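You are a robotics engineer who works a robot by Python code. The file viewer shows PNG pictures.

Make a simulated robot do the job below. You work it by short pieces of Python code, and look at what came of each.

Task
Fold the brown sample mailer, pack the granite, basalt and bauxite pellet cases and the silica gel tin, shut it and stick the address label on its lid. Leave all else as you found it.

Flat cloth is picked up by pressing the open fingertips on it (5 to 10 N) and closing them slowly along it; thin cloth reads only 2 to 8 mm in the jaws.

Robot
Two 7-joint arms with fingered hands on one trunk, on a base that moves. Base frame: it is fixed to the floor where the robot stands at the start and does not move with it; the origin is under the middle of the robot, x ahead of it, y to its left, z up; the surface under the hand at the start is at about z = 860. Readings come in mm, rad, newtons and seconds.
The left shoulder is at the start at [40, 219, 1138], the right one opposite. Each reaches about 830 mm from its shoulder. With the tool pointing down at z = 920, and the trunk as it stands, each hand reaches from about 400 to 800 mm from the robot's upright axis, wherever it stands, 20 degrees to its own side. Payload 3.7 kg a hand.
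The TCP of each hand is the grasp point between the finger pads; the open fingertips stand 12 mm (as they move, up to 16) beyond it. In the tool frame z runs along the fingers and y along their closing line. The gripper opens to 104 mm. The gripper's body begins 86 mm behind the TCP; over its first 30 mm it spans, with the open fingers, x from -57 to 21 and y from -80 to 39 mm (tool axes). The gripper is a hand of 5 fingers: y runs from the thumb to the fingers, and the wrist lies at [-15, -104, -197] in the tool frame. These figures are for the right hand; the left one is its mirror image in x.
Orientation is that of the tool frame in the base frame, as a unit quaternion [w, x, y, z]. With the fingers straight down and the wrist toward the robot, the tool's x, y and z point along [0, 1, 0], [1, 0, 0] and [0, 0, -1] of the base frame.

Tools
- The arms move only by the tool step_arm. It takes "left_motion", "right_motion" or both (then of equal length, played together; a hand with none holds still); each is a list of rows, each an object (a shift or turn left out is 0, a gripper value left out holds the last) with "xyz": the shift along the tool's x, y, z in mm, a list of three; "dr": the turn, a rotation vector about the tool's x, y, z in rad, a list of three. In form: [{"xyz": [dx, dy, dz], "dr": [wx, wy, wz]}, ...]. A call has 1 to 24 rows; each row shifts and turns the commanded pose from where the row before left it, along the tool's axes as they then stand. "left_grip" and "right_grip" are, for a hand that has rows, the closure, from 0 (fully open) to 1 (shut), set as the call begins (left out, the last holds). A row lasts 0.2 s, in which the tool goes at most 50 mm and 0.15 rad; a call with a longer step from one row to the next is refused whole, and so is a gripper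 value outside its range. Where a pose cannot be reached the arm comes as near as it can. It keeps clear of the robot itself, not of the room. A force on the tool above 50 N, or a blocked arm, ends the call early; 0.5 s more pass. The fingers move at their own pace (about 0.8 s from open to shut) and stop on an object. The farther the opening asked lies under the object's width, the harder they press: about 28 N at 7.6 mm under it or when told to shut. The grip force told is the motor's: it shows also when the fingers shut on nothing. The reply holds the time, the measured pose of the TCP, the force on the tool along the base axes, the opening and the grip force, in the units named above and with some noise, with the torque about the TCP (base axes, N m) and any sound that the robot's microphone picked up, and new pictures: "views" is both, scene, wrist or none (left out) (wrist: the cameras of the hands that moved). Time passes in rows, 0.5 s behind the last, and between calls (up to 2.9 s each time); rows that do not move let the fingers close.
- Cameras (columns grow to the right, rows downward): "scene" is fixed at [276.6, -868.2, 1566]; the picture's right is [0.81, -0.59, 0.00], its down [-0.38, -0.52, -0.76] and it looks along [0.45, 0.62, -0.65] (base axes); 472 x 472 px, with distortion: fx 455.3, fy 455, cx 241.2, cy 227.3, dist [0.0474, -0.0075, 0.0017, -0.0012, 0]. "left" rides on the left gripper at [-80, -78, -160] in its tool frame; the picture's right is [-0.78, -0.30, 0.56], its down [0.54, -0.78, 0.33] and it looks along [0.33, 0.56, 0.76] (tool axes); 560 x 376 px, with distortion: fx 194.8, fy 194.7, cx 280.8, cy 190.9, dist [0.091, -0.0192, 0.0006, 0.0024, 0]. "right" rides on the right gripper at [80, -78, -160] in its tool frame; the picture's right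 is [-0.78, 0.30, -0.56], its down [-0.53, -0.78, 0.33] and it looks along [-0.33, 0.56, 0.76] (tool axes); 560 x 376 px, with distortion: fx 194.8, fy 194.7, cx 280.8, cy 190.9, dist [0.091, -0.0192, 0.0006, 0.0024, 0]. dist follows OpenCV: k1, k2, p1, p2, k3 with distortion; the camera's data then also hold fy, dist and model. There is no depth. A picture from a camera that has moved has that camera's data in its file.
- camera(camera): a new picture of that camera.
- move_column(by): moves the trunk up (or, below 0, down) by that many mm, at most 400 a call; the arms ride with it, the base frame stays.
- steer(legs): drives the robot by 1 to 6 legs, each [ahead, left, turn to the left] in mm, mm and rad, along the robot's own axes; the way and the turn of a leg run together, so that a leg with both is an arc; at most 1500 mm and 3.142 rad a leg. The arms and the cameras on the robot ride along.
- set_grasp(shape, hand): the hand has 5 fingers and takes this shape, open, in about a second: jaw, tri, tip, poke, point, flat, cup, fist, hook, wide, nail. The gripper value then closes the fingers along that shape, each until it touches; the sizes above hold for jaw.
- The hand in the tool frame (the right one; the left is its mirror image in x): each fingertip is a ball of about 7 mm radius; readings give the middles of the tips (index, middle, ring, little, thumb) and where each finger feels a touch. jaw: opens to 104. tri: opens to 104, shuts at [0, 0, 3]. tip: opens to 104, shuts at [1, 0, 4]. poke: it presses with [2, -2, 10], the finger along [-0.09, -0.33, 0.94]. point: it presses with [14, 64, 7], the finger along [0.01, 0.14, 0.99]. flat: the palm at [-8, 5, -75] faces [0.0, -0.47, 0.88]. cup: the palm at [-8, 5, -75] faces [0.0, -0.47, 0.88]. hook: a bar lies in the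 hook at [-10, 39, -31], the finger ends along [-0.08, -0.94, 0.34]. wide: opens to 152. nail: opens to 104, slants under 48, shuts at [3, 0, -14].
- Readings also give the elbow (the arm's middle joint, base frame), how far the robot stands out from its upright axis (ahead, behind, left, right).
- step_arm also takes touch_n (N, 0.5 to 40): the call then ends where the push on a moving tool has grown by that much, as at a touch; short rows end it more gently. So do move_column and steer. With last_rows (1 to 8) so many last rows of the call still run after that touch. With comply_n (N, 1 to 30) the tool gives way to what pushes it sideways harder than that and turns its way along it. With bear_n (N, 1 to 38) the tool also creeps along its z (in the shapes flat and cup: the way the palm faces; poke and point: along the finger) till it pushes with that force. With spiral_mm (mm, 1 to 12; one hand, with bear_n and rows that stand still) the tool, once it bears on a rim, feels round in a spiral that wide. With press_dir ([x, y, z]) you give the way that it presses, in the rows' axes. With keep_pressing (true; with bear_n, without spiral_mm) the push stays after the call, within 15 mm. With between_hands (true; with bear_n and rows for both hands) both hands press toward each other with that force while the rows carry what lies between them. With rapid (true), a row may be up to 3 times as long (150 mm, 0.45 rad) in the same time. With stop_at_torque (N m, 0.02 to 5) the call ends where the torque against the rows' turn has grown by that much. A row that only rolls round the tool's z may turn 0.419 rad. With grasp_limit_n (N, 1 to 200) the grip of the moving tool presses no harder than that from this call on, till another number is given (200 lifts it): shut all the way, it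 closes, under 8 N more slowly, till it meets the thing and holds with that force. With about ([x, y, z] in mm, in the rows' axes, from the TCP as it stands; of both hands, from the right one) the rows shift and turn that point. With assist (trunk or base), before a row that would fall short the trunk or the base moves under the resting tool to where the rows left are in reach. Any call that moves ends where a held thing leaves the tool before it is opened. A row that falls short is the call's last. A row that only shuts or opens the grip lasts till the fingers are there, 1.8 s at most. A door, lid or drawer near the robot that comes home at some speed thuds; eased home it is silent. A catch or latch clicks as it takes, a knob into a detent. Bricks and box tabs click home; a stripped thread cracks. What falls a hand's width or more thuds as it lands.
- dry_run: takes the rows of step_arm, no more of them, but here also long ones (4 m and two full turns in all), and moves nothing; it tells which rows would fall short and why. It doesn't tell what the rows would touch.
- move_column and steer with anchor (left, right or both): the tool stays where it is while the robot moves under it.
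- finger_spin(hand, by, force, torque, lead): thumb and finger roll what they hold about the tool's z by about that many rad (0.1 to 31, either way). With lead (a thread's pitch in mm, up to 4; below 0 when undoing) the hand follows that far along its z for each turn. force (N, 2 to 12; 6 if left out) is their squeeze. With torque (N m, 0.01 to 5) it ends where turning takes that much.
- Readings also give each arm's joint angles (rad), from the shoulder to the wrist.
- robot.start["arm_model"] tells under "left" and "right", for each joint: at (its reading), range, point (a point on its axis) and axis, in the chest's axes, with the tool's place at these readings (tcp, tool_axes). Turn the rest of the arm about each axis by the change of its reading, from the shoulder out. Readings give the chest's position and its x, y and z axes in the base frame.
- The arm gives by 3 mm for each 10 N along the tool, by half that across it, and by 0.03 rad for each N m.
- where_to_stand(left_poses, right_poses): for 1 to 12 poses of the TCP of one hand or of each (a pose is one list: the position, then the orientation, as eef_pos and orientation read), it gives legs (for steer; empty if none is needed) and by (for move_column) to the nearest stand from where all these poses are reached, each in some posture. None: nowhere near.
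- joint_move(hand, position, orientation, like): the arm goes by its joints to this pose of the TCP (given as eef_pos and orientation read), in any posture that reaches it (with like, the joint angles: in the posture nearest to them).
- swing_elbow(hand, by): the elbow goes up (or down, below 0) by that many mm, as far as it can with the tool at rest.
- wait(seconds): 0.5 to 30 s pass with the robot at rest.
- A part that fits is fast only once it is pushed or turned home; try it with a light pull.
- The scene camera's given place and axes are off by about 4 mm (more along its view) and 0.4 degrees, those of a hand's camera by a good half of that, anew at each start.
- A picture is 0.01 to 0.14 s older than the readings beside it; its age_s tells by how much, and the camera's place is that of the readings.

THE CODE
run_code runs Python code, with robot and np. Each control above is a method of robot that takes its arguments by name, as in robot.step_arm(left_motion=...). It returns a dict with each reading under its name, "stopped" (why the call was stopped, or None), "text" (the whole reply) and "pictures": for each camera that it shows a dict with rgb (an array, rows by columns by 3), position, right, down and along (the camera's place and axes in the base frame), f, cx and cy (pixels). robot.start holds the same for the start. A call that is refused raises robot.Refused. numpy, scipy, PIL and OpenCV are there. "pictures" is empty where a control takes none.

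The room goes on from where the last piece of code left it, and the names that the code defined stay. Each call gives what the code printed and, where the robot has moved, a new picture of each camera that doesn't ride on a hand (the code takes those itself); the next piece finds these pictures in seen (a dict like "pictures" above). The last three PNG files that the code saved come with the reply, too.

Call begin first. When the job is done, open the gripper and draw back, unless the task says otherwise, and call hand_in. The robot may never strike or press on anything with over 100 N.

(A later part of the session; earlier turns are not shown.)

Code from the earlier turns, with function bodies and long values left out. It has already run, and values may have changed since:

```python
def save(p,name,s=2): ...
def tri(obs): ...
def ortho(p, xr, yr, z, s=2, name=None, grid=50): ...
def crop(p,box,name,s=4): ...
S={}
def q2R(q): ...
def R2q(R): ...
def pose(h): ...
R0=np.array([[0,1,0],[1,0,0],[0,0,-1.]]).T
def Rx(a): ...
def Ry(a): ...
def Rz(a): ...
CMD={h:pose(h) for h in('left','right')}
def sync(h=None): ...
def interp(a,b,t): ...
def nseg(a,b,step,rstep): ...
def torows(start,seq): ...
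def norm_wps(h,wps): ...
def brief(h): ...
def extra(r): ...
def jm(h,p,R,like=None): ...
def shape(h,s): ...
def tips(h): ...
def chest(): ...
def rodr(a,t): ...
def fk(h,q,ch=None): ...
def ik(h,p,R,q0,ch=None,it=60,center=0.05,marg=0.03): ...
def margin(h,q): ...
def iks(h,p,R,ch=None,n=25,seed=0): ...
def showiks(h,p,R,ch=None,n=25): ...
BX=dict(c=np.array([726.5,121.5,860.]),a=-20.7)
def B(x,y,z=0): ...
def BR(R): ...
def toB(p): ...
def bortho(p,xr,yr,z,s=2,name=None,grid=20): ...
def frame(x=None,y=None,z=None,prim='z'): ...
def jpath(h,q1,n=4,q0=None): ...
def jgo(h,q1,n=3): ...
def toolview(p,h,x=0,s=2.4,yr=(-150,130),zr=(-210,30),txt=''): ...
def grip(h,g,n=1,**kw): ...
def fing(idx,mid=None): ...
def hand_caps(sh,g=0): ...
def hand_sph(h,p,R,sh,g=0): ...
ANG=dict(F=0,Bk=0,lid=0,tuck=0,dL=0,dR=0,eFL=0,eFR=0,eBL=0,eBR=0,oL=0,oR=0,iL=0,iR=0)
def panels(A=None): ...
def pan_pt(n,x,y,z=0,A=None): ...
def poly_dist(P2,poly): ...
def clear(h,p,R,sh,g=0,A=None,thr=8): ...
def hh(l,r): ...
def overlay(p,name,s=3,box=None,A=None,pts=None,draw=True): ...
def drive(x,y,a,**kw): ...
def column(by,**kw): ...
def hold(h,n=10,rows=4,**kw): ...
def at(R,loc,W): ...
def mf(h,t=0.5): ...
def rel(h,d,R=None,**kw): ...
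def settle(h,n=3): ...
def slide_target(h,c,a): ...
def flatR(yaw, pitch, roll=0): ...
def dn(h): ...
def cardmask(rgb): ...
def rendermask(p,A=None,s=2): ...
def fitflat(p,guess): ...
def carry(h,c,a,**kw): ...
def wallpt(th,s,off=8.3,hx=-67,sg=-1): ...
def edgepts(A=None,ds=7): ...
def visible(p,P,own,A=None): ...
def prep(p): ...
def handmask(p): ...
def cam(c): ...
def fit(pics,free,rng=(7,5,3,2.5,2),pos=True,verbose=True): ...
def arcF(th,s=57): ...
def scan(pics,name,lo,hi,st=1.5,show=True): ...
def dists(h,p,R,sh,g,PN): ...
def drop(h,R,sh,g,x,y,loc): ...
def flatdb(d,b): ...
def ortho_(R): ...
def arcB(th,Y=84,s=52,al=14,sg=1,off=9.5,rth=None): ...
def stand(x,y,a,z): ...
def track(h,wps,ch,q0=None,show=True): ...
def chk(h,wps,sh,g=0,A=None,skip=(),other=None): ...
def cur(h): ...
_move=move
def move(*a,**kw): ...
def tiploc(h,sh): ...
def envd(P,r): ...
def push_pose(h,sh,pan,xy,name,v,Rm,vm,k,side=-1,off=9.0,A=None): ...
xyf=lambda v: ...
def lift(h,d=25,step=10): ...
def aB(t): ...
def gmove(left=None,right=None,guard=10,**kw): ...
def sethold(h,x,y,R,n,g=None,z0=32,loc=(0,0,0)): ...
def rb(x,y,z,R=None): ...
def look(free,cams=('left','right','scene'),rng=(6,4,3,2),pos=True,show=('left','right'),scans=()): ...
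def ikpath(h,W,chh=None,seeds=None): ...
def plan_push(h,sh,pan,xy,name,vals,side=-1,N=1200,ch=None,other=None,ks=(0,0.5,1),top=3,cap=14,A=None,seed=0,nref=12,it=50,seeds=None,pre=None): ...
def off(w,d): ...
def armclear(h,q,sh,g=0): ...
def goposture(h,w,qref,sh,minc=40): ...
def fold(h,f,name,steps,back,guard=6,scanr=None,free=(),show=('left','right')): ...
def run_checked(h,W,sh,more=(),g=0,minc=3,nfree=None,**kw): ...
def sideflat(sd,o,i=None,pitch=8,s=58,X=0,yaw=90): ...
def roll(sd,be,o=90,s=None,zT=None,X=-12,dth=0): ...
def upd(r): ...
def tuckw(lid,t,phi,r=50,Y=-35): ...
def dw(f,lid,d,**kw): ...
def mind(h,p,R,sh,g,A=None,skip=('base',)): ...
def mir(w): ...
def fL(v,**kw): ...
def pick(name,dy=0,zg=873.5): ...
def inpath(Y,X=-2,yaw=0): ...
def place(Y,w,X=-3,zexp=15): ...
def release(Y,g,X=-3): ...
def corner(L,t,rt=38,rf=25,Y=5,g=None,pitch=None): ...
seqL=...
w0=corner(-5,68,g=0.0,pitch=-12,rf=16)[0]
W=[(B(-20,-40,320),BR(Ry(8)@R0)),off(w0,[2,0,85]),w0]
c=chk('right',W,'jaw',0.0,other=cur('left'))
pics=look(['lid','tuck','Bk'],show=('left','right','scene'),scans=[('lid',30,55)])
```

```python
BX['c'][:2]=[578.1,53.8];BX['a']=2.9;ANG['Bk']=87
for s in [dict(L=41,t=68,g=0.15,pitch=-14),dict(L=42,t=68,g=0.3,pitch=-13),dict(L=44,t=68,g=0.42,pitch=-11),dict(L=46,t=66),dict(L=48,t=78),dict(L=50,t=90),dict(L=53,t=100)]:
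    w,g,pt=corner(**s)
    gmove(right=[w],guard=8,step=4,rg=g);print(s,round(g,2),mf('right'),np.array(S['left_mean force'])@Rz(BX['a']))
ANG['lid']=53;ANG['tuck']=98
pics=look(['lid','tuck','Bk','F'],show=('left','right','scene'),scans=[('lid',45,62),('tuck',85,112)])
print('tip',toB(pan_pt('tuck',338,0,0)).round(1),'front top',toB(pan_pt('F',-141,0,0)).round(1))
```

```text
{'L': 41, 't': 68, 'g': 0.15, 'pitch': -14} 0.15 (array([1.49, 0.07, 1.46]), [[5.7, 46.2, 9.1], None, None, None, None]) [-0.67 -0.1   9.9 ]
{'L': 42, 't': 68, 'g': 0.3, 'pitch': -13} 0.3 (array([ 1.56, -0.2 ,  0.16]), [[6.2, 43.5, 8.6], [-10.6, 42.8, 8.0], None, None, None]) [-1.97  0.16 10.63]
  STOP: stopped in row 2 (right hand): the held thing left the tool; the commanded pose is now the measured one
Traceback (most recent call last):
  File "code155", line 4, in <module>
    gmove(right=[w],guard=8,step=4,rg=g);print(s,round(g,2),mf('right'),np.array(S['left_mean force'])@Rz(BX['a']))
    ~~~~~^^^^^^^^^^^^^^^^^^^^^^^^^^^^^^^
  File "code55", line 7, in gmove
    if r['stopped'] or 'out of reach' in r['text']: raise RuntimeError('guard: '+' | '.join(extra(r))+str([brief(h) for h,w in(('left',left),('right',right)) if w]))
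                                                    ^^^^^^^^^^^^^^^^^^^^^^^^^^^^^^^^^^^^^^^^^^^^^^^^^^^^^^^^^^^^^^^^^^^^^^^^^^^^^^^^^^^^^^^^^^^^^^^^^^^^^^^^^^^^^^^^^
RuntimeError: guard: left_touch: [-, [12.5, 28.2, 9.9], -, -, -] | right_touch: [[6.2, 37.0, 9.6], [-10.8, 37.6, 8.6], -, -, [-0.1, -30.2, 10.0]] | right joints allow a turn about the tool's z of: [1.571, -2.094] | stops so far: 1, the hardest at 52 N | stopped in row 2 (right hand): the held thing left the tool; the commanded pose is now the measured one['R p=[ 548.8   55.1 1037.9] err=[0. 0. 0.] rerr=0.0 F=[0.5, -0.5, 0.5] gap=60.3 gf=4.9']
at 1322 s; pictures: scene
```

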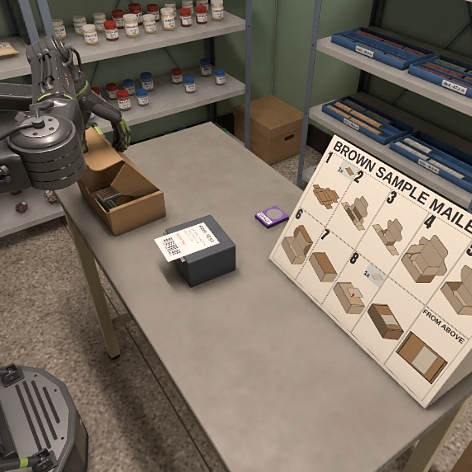

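```python
print(mf('right'),mf('left'))
ANG['lid']=42;ANG['tuck']=68;ANG['Bk']=90
pics=[cam(c) for c in('left','right','scene')]
fit(pics,['lid'],rng=(8,6,4))
pics=look(['lid','tuck','Bk','F'],show=('left','right','scene'),scans=[('lid',30,55),('tuck',55,90)])
print(toB(tips('left')).round(1),toB(tips('right')).round(1))
```

```text
(array([ 1.86, -0.2 ,  0.14]), [[6.0, 32.2, 9.4], [-8.3, 34.0, 11.6], None, None, None]) (array([ 0.23, -0.95,  2.56]), [[-5.9, 30.0, 9.3], [13.0, 29.5, 9.9], None, None, None])
fit {'x': '571.3±0.1', 'y': '56.7±0.2', 'a': '-1.2±0.1', 'lid': '34.8±0.1'} n [268, 173, 381] mad 0.90
scan lid [(34.5, 47.7), (48.0, 17.5)]
scan tuck [(68.5, 13.6), (86.5, 5.3)]
fit {'x': '571.1±0.2', 'y': '55.7±0.2', 'a': '-1.2±0.1', 'lid': '34.3±0.3', 'tuck': '64.6±0.4', 'Bk': '90.1±0.2', 'F': '86.2±0.2'} n [262, 163, 358] mad 0.51
[[-26.9  96.3  82. ]
 [-10.7  98.6  82.2]
 [  5.2 102.4  85.8]
 [ 19.9 108.1  95.4]
 [-25.3 152.5  43. ]] [[ 12.6   8.1 163.8]
 [ 14.4  -8.2 164. ]
 [ 15.  -25.7 168.9]
 [ 21.8 -38.8 179.6]
 [-60.8  -2.5 181.3]]
at 1323 s; pictures: scene, l.png, r.png, s.png
```

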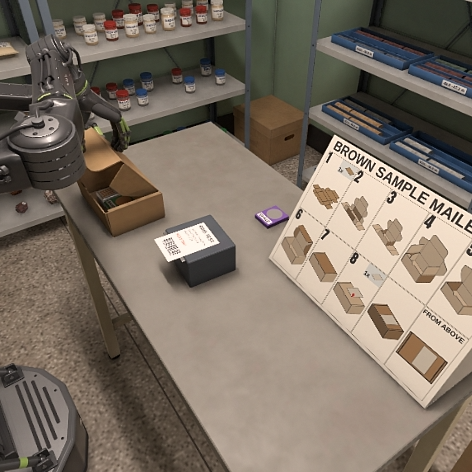

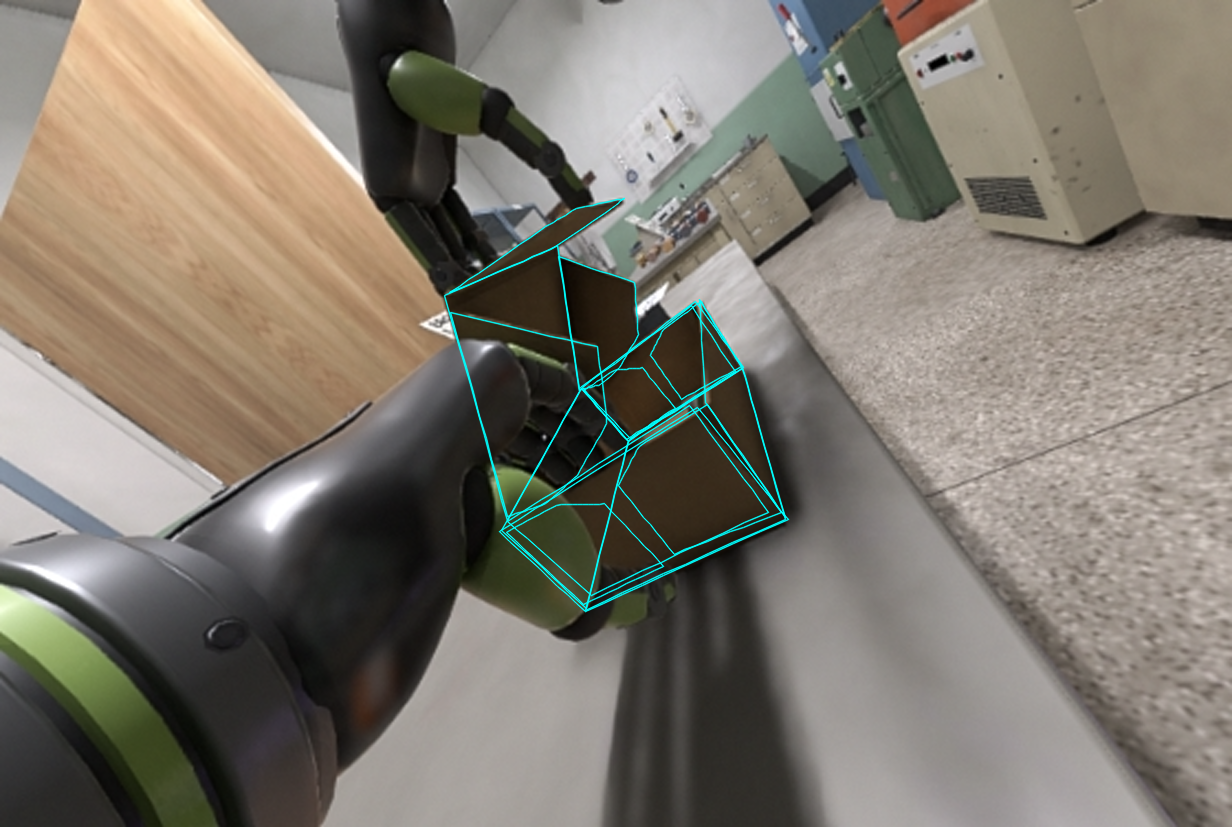

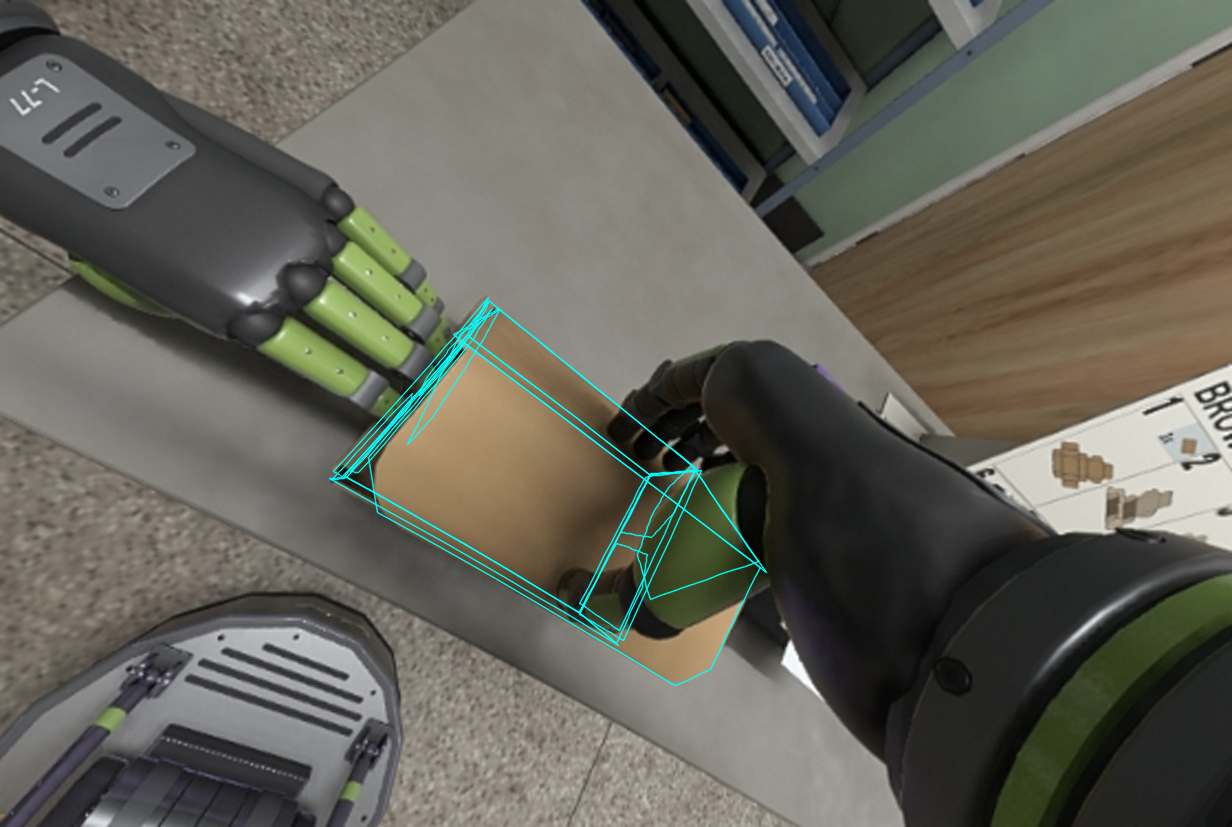

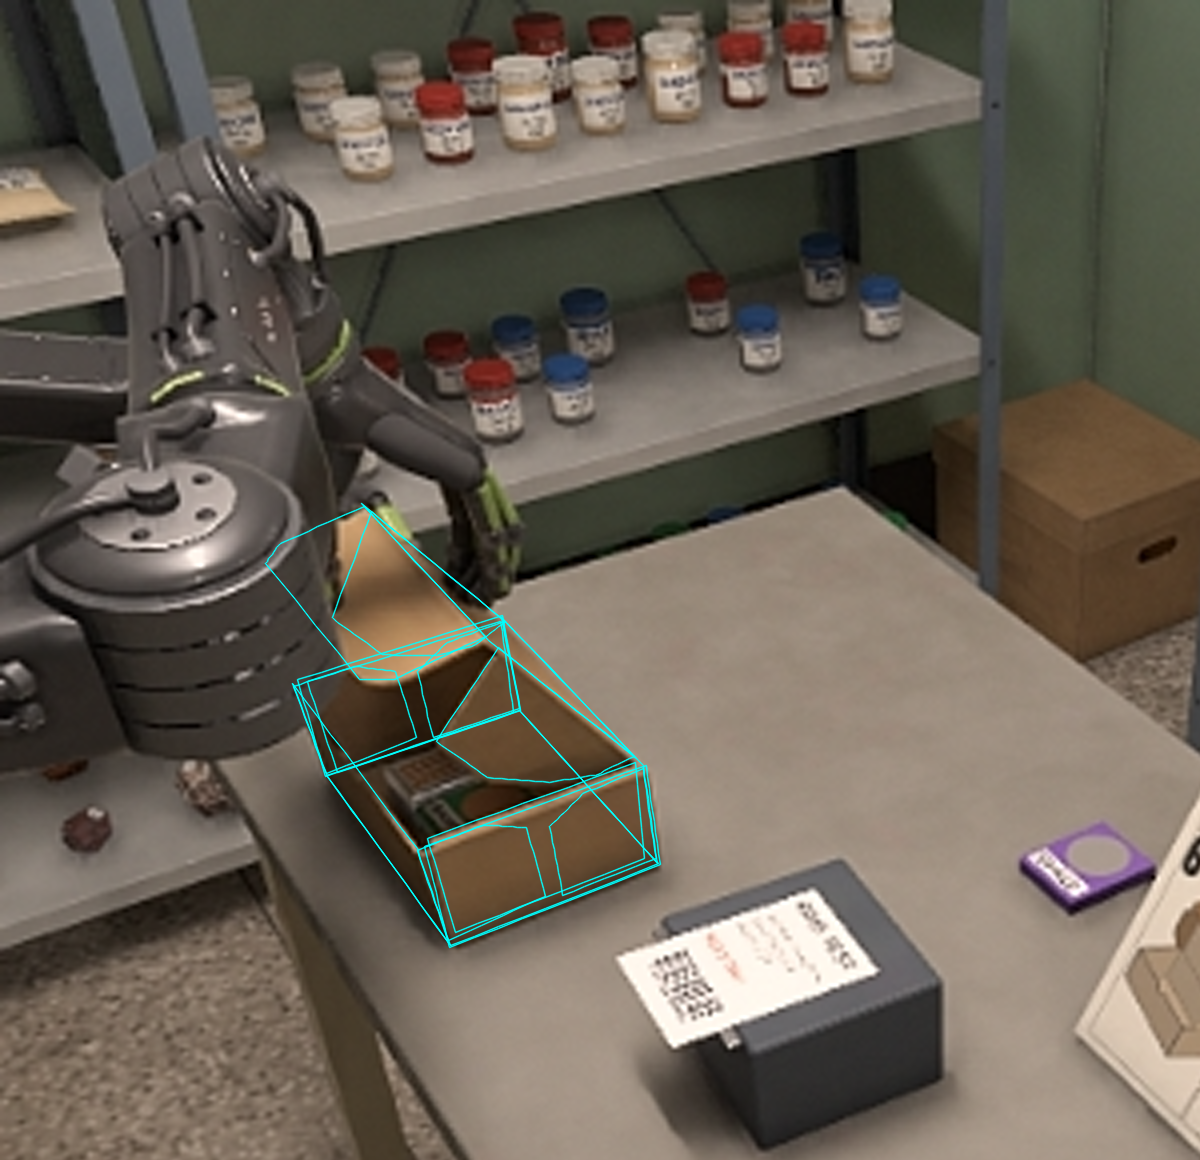

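```python
sync();ANG['Bk']=89
def cstep(s,guard=8):
    w,g,pt=corner(**s)
    for k in range(3):
        r=_move(right=[w],touch_n=guard,step=4,rstep=0.07,rg=g,quiet=True)
        if not r['stopped']:break
        if 'left the tool' not in r['stopped']:raise RuntimeError(r['stopped'])
    print(s,round(g,2),mf('right'),(np.array(S['left_mean force'])@Rz(BX['a'])).round(1))
for s in [dict(L=38,t=68,rt=44),dict(L=40,t=76,rt=42),dict(L=42,t=84,rt=40)]: cstep(s)
ANG['lid']=42;ANG['tuck']=84
pics=look(['lid','tuck','Bk'],show=('left',),scans=[('lid',34,50),('tuck',70,100)])
print(toB(tips('left')).round(1))
```

```text
{'L': 38, 't': 68, 'rt': 44} 0.49 (array([1.19, 0.67, 0.67]), [None, [-10.8, 25.9, 12.1], None, None, None]) [ 0.2 -0.3  2.4]
{'L': 40, 't': 76, 'rt': 42} 0.52 (array([0.4 , 0.21, 0.98]), [None, None, None, None, [-0.4, -30.8, 10.3]]) [0.1 0.3 2.3]
{'L': 42, 't': 84, 'rt': 40} 0.55 (array([-0.44, -0.03,  0.91]), [None, None, None, None, [0.5, -30.2, 9.1]]) [0.1 0.2 2.5]
scan lid [(43.0, 37.6)]
scan tuck [(74.5, 13.9), (100.0, 6.4)]
fit {'x': '569.2±0.1', 'y': '55.1±0.2', 'a': '-1.7±0.1', 'lid': '40.6±0.3', 'tuck': '78.3±0.4', 'Bk': '90.8±0.2'} n [261, 237, 387] mad 0.52
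[[-26.   98.5  83. ]
 [ -9.9  99.1  82.1]
 [  5.9 103.1  85.7]
 [ 20.7 108.9  95.3]
 [-24.9 152.9  42.9]]
at 1328 s; pictures: scene, l.png
```

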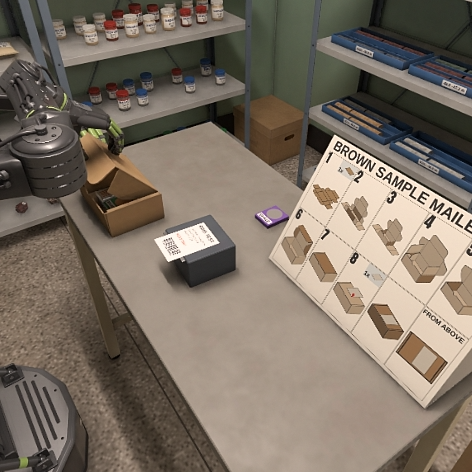

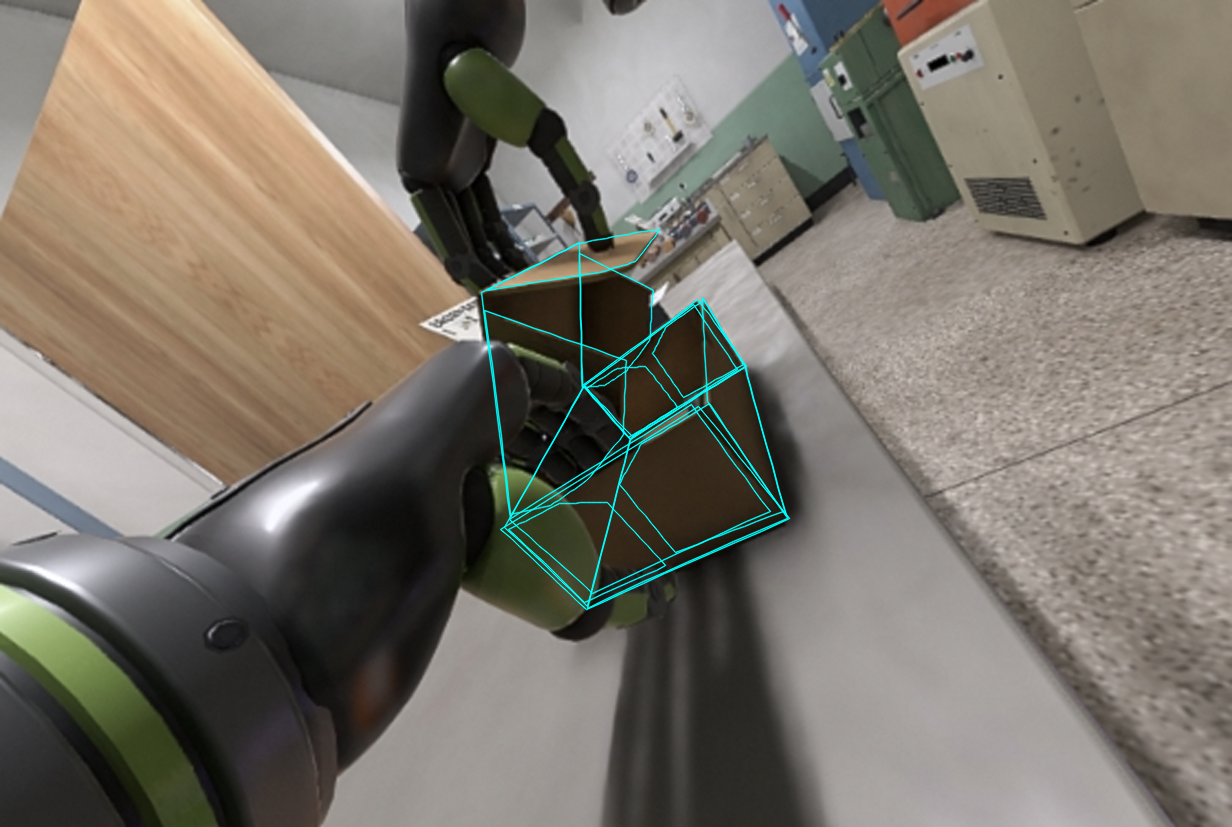

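```python
rel('left',[0,0,4],step=3,quiet=True)
rel('left',[0,2.2,0],step=3,quiet=True)
R=CMD['left'][1];pd=(R.T@np.array([0,0,-1.])).tolist()
hold('left',16,6,press_dir=pd)
print(toB(tips('left')).round(1),mf('left'))
pics=look(['lid','tuck','Bk'],show=('scene',))
```

```text
['left_touch: [[-6.8, 31.7, 8.2], [11.9, 33.3, 9.9], -, -, -]', 'right_touch: [-, -, -, -, [-0.1, -27.8, 8.5]]', "left joints allow a turn about the tool's z of: [1.745, -1.047]", 'stops so far: 1, the hardest at 52 N'] L p=[552.2 181.8 924.1] err=[0. 0. 0.] rerr=0.0 F=[-0.8, 4.1, 15.1] gap=53.6 gf=0.1 [-0.61, 2.71, 10.45]
[[-24.1  95.8  80.6]
 [ -7.5  96.4  79.6]
 [  7.9 102.6  83.6]
 [ 22.6 108.7  93.2]
 [-22.5 151.5  39.4]] (array([-0.75,  2.21, 15.72]), [[-6.3, 30.9, 8.1], [11.9, 31.6, 10.1], None, None, None])
fit {'x': '569.1±0.1', 'y': '54.1±0.2', 'a': '-1.6±0.1', 'lid': '40.1±0.3', 'tuck': '81.2±0.4', 'Bk': '90.4±0.2'} n [236, 229, 399] mad 0.51
at 1333 s; pictures: scene, s.png
```

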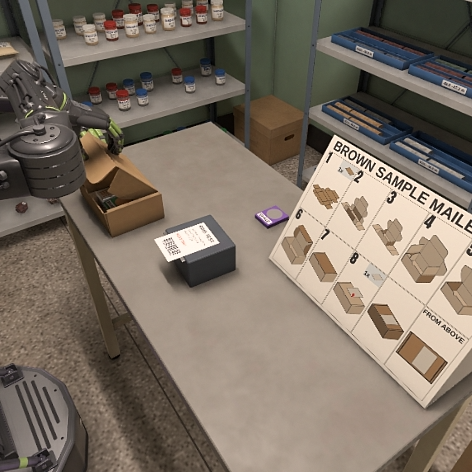

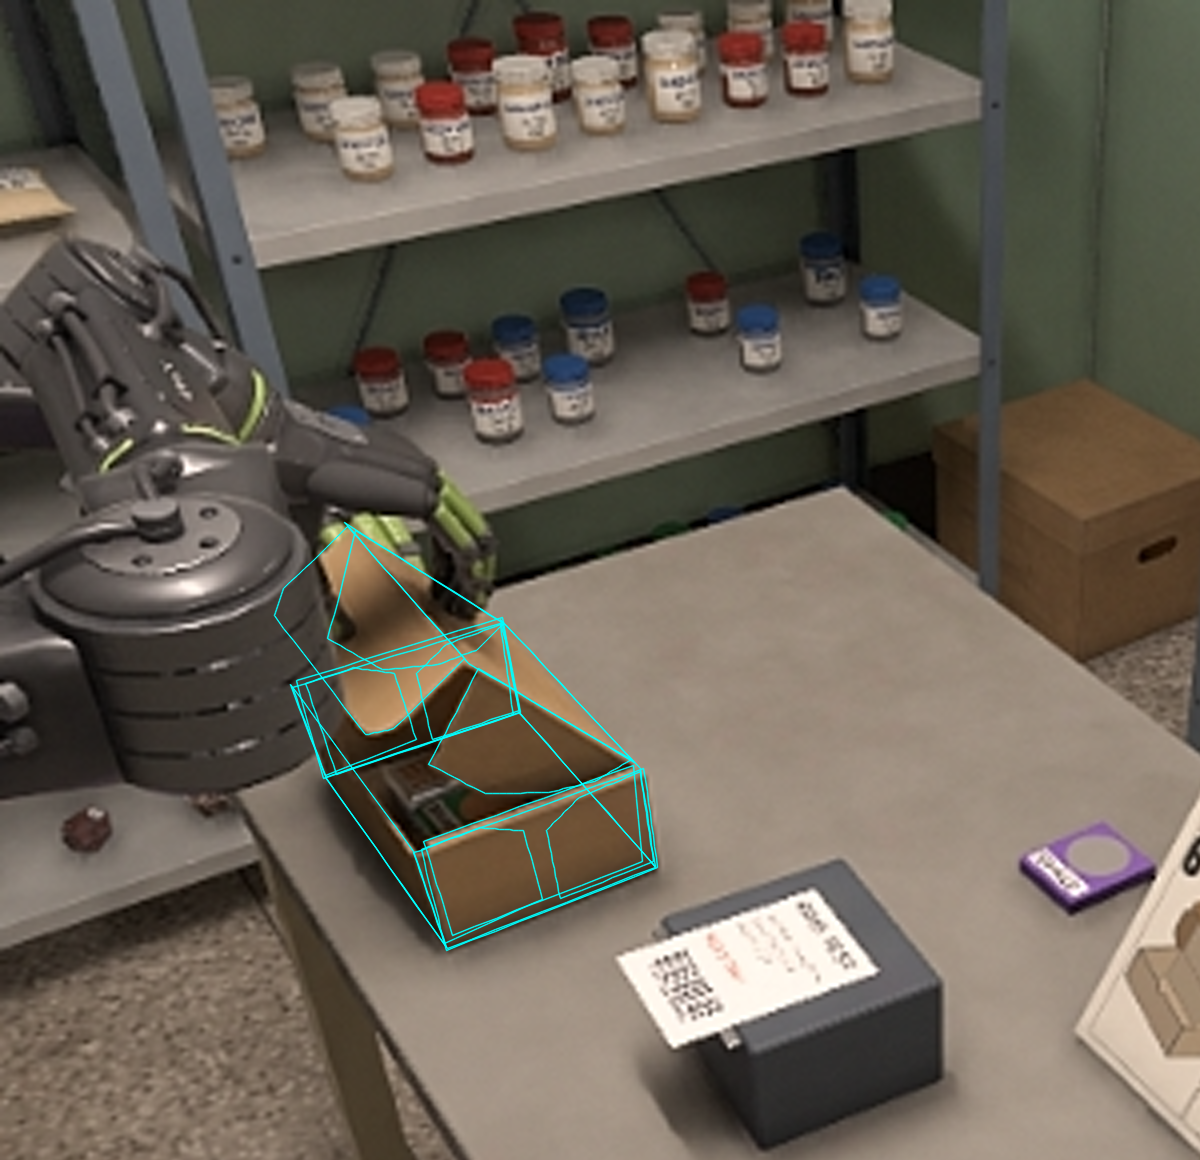

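```python
lift('left',3,step=3)
print(toB(tips('left'))[:3].round(1),mf('left'))
y=toB(tips('left'))[:2,1].mean()
rel('left',[0,104.5-y,0],step=3,quiet=True)
R=CMD['left'][1];pd=(R.T@np.array([0,0,-1.])).tolist()
hold('left',14,8,press_dir=pd)
print(toB(tips('left'))[:3].round(1),mf('left'))
pics=look(['lid','tuck','Bk'],show=('right',))
```

```text
[[-25.8  99.7  80.7]
 [ -8.3 100.4  79.5]
 [  7.2 104.4  83.9]] (array([ 1.17, -1.19,  1.12]), [[-5.6, 29.7, 8.8], [14.6, 30.4, 10.0], None, None, None])
['left_touch: [[-5.6, 32.6, 7.5], [10.7, 33.5, 9.8], -, -, -]', 'right_touch: [-, -, -, -, [-0.2, -28.2, 8.7]]', "left joints allow a turn about the tool's z of: [1.745, -1.047]", 'stops so far: 1, the hardest at 52 N'] L p=[550.9 186.4 922.9] err=[0. 0. 0.] rerr=0.0 F=[-1.8, 0.1, 15.9] gap=53.9 gf=0.1 [-1.59, -0.33, 11.23]
[[-26.1 101.7  78.2]
 [ -9.7 102.8  79.4]
 [  6.6 108.   82.3]] (array([-1.78, -0.76, 15.39]), [[-6.2, 30.9, 8.2], [12.3, 32.3, 9.1], None, None, None])
fit {'x': '572.2±0.1', 'y': '56.4±0.1', 'a': '-0.2±0.1', 'lid': '40.0±0.3', 'tuck': '78.4±0.4', 'Bk': '90.5±0.2'} n [225, 227, 389] mad 0.46
at 1339 s; pictures: scene, r.png
```

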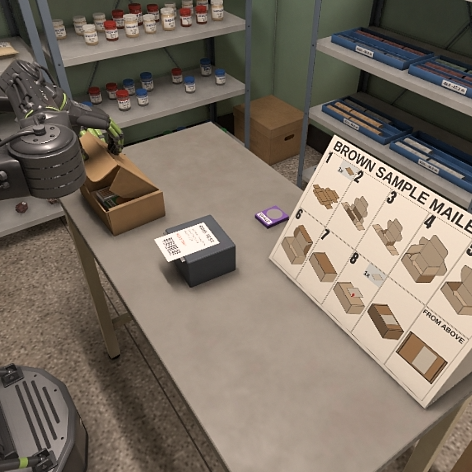

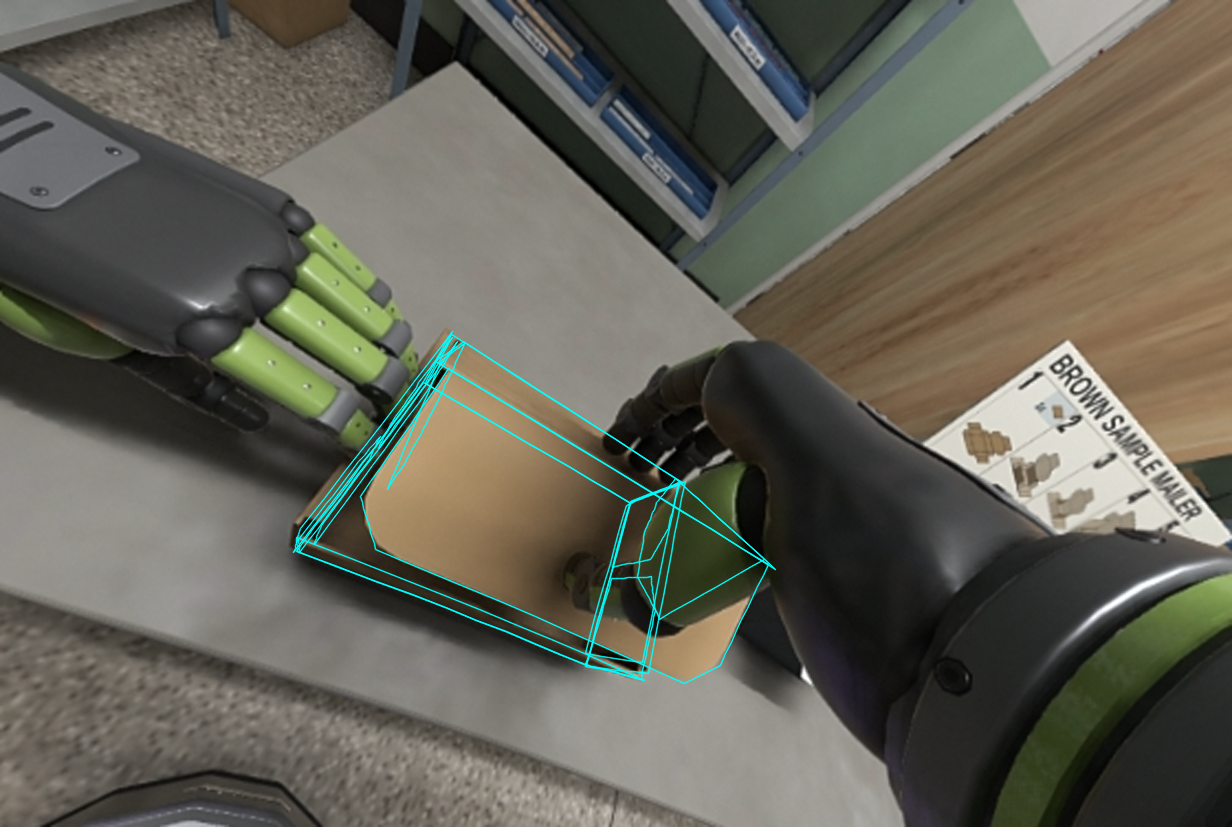

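```python
ANG['Bk']=89.5
for s in [dict(L=43,t=90,rt=40),dict(L=46,t=98,rt=39),dict(L=50,t=104),dict(L=55,t=105)]: cstep(s)
ANG['lid']=55;ANG['tuck']=100
pics=look(['lid','tuck','Bk','F'],show=('left','right','scene'),scans=[('lid',46,62),('tuck',88,112)])
print('tip',toB(pan_pt('tuck',338,0,0)).round(1),'front top',toB(pan_pt('F',-141,0,0)).round(1))
```

```text
{'L': 43, 't': 90, 'rt': 40} 0.57 (array([-0.96, -0.58,  2.07]), [None, None, None, None, [-0.5, -23.8, 7.9]]) [-0.2 -0.9 15.5]
{'L': 46, 't': 98, 'rt': 39} 0.6 (array([-2.2 ,  0.26,  2.56]), [None, None, None, None, [-0.1, -27.0, 8.0]]) [-0.5 -1.2 14.3]
{'L': 50, 't': 104} 0.62 (array([-2.49, -0.1 ,  2.19]), [None, None, None, None, [0.0, -25.7, 7.3]]) [-0.3 -1.1 13.2]
{'L': 55, 't': 105} 0.63 (array([-2.08,  0.5 ,  2.2 ]), [None, None, None, None, [0.0, -24.1, 8.1]]) [-0.1 -2.2 13.6]
scan lid [(58.0, 45.3)]
scan tuck [(97.0, 19.6)]
fit {'x': '571.1±0.1', 'y': '56.9±0.2', 'a': '-0.3±0.1', 'lid': '56.7±0.3', 'tuck': '94.9±0.4', 'Bk': '89.8±0.2', 'F': '86.3±0.2'} n [217, 212, 364] mad 0.50
tip [-73.2  -0.   87.8] front top [-71.8   0.   74.8]
at 1346 s; pictures: scene, l.png, r.png, s.png
```

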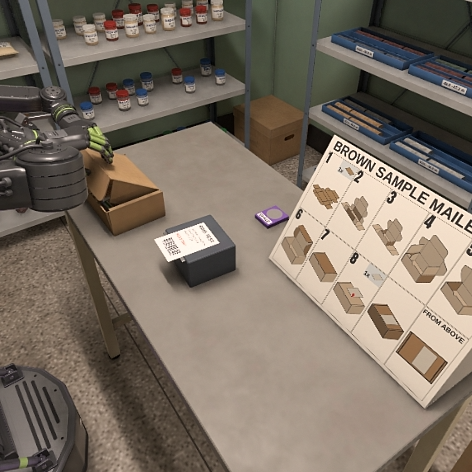

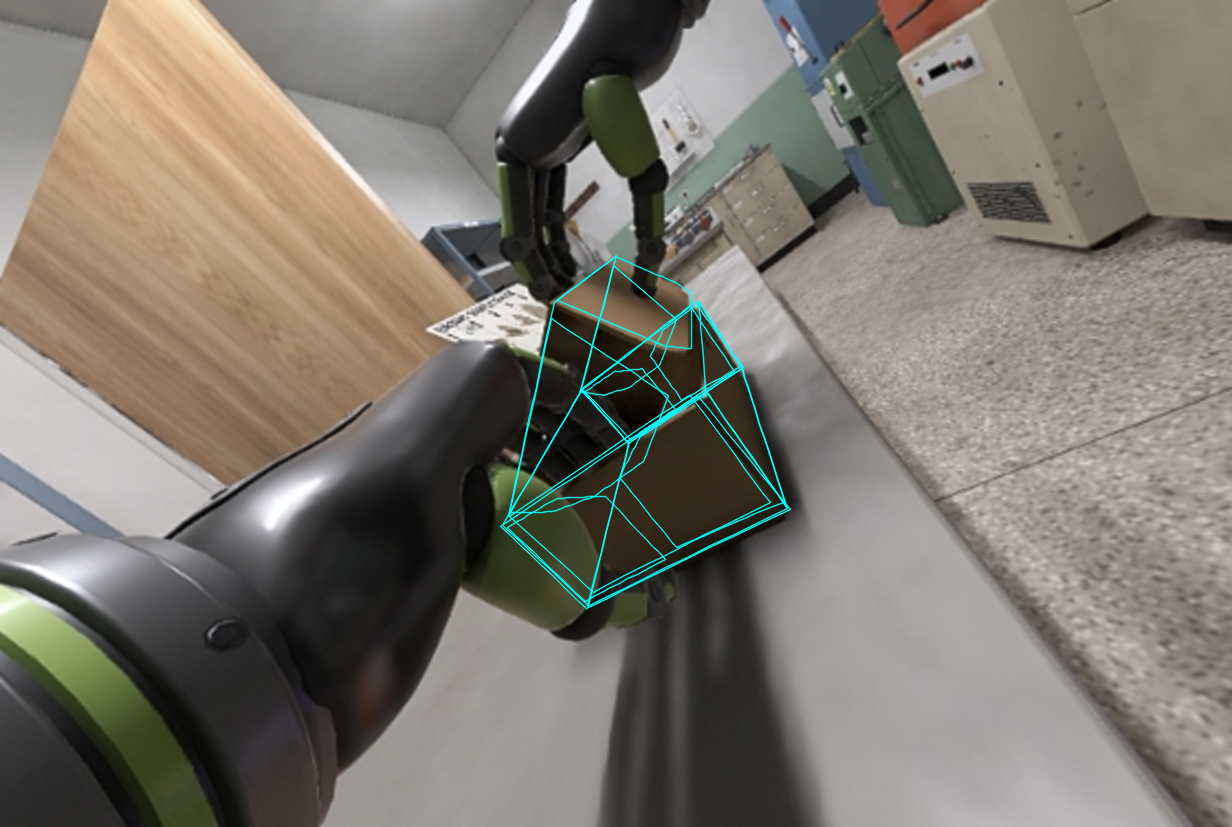

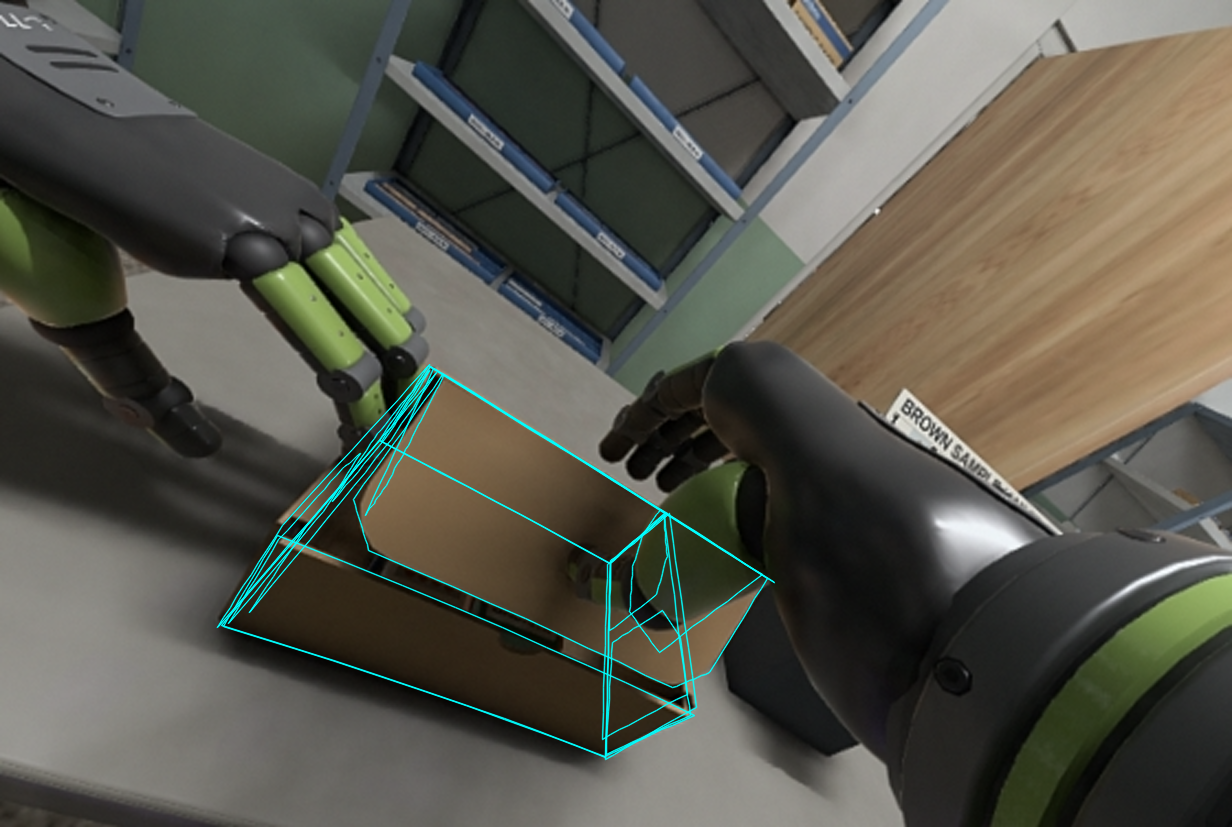

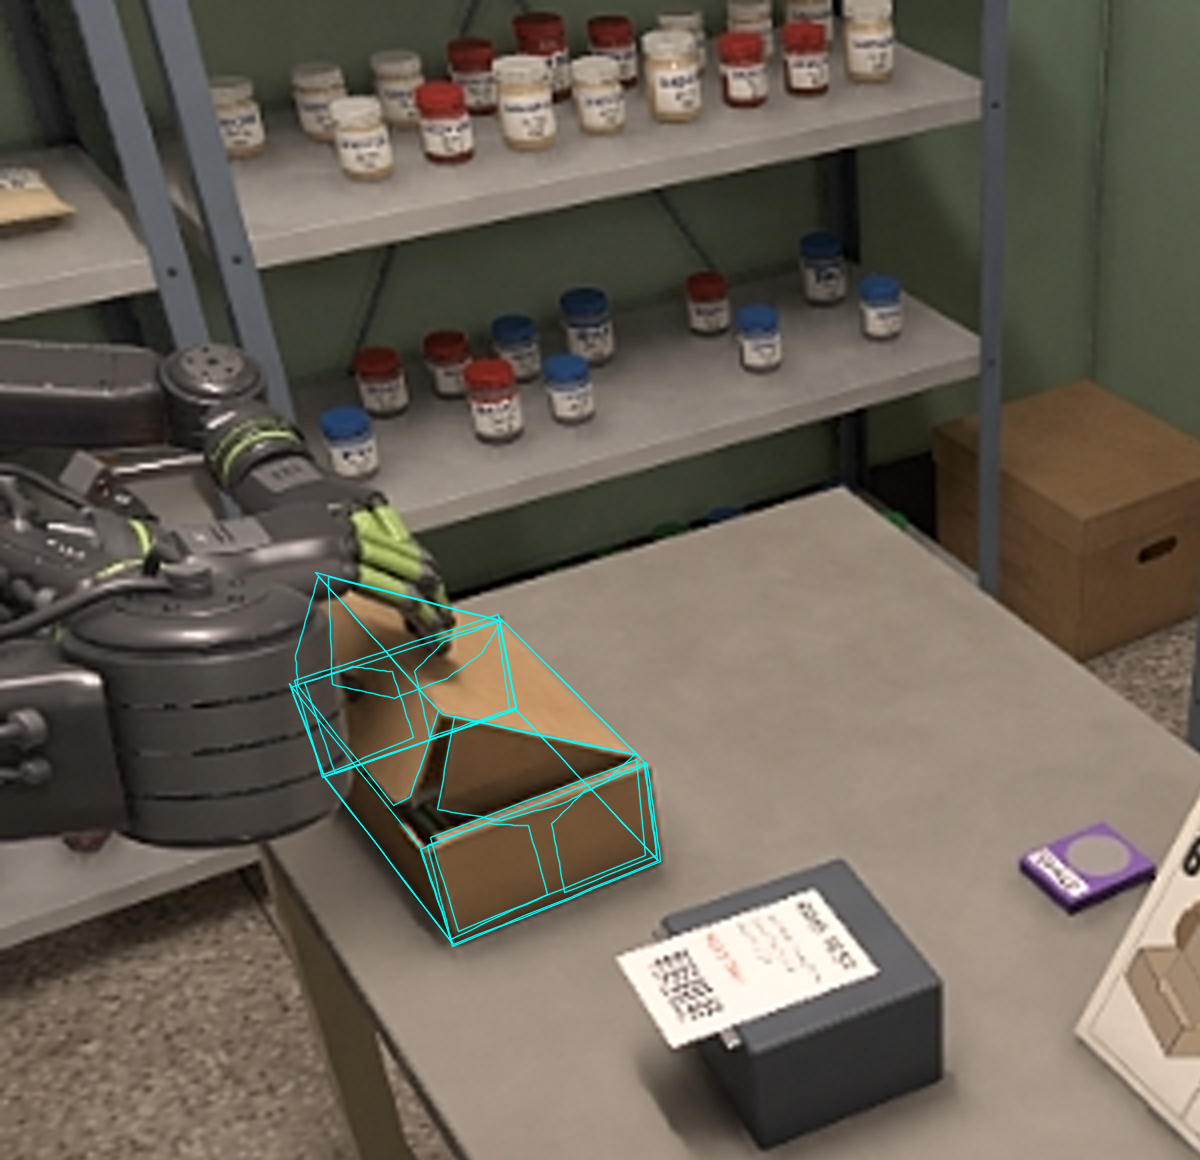

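```python
gmove(right=[off(CMD['right'],[4.5,0,-1])],guard=8,step=1.5);print(mf('right'))
ANG['tuck']=101
pics=look(['lid','tuck','Bk','F'],show=(),scans=[('lid',48,64),('tuck',90,112)])
print('tip',toB(pan_pt('tuck',338,0,0)).round(1),'front top',toB(pan_pt('F',-141,0,0)).round(1))
crop(pics[0],(250,105,370,240),'l.png',7);overlay(pics[0],'l2.png',7,(250,105,370,240));crop(pics[2],(70,150,170,245),'s.png',9)
```

```text
(array([-3.41,  0.64,  2.33]), [None, None, None, None, [0.5, -23.4, 7.6]])
scan lid [(57.0, 46.8)]
scan tuck [(105.0, 19.5), (90.0, 12.1)]
fit {'x': '572.2±0.1', 'y': '57.4±0.2', 'a': '-0.3±0.1', 'lid': '55.7±0.3', 'tuck': '102.6±0.4', 'Bk': '90.4±0.2', 'F': '86.7±0.2'} n [216, 201, 373] mad 0.47
tip [-65.9  -0.   85. ] front top [-71.3   0.   74.9]
at 1347 s; pictures: scene, l.png, l2.png, s.png
```

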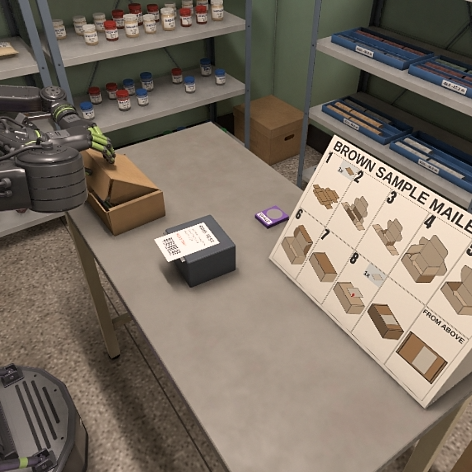

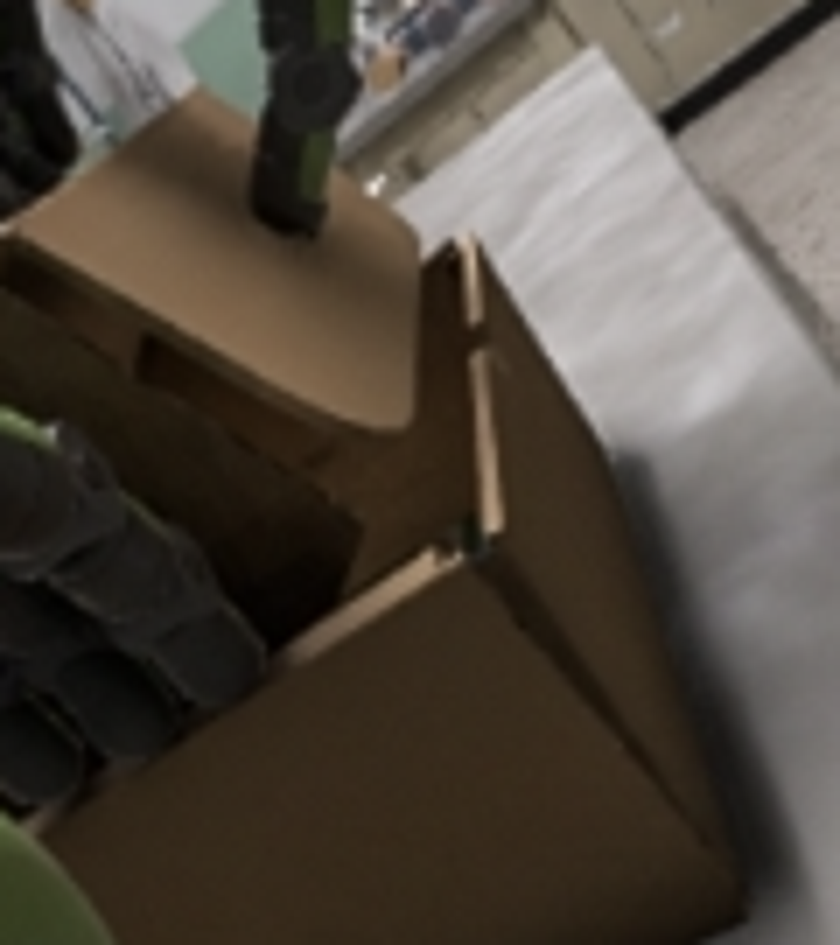

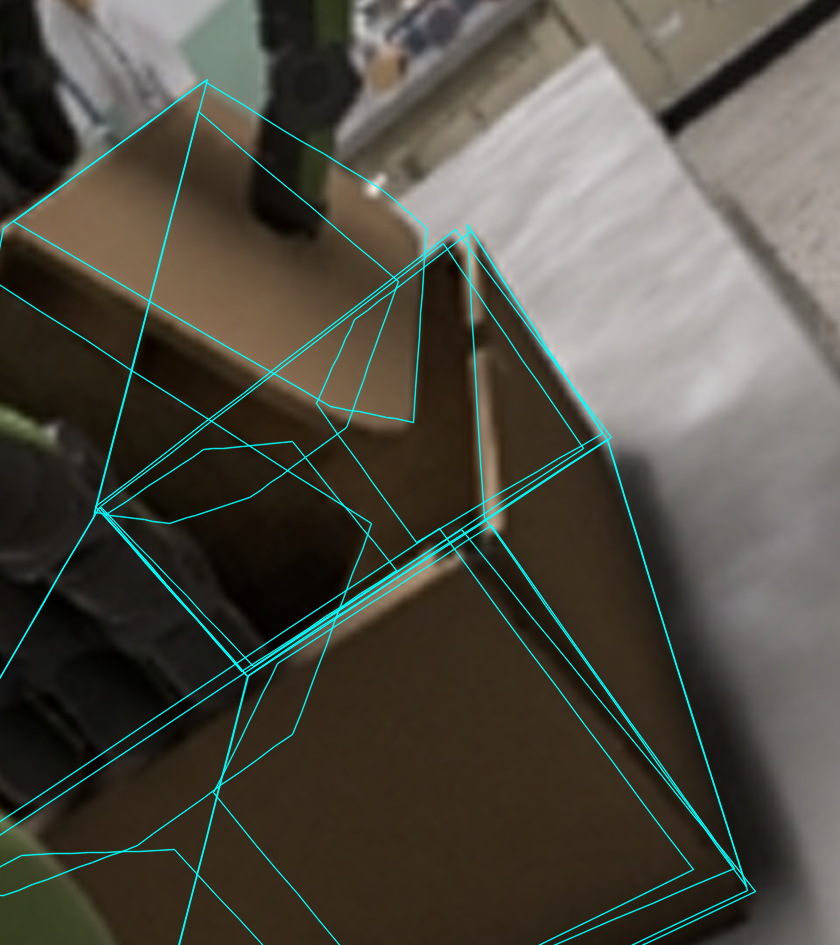

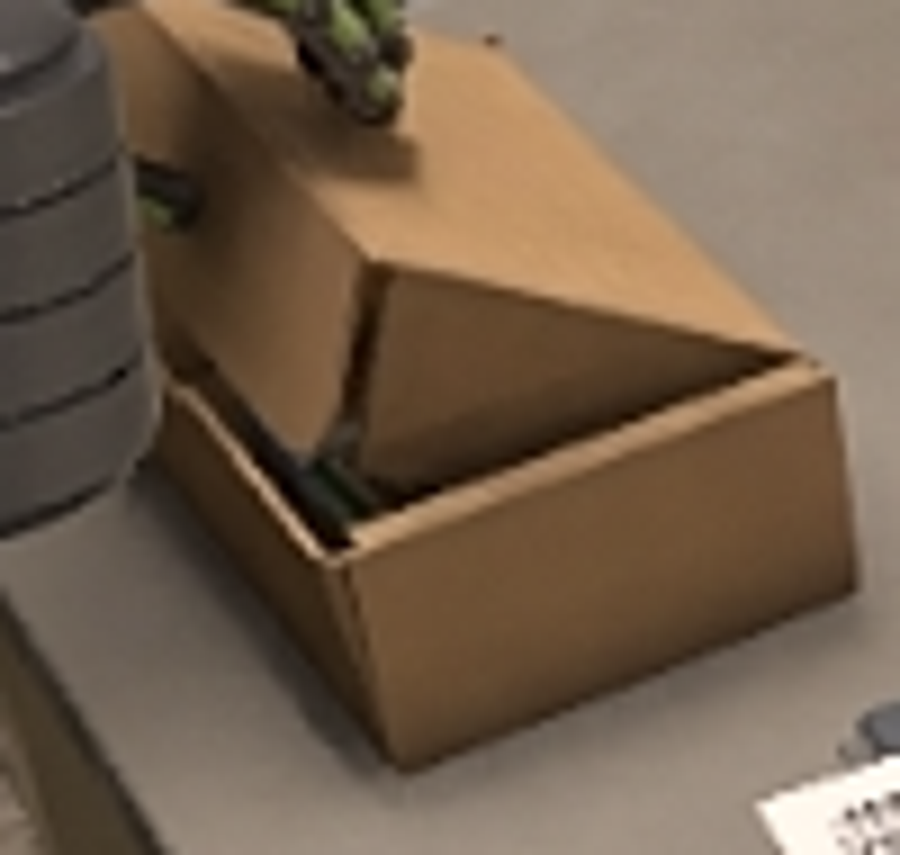

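```python
def hingerot(w,d):
    H=pan_pt('Bk',141,0,0);Q=Rz(BX['a'])@Ry(-d)@Rz(-BX['a']);return (H+Q@(w[0]-H),Q@w[1])
w=CMD['right']
for d in (3,6,9,12):
    gmove(right=[hingerot(w,d)],guard=4,step=2.5);print(d,mf('right'),(np.array(S['left_mean force'])@Rz(BX['a'])).round(1),toB(tips('right')[4]).round())
ANG['lid']=67
pics=look(['lid','tuck','Bk','F'],show=(),scans=[('lid',56,74),('tuck',90,112)])
print('tip',toB(pan_pt('tuck',338,0,0)).round(1),'front top',toB(pan_pt('F',-141,0,0)).round(1))
crop(pics[0],(250,105,370,240),'l.png',7);save(pics[1],'r.png',2);crop(pics[2],(70,150,170,245),'s.png',9)
```

```text
3 (array([-3.21,  1.14,  2.56]), [None, None, None, None, [0.2, -22.7, 8.4]]) [ 0.2 -1.4 13.1] [-60.   3. 113.]
6 (array([-2.44, -0.01,  2.47]), [None, None, None, None, [0.2, -23.8, 7.7]]) [ 0.2 -1.7 12.9] [-63.   2. 105.]
9 (array([-1.85, -0.49,  2.49]), [[6.1, 21.8, 7.5], [-11.2, 21.0, 7.5], None, None, [0.0, -22.9, 7.8]]) [-0.1 -1.  13.4] [-64.   2.  99.]
12 (array([-2.53,  0.39,  3.04]), [[5.9, 21.0, 7.4], [-11.5, 21.1, 5.5], None, None, [0.0, -22.4, 8.3]]) [-0.6 -1.7 13.1] [-63.   2.  93.]
scan lid [(62.0, 38.2)]
scan tuck [(103.5, 15.2), (97.5, 13.6)]
fit {'x': '570.9±0.1', 'y': '57.3±0.1', 'a': '-0.0±0.1', 'lid': '64.7±0.3', 'tuck': '102.6±0.5', 'Bk': '89.2±0.2', 'F': '86.7±0.2'} n [192, 180, 377] mad 0.58
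tip [-64.4   0.   67.1] front top [-71.3  -0.   74.9]
at 1354 s; pictures: scene, l.png, r.png, s.png
```

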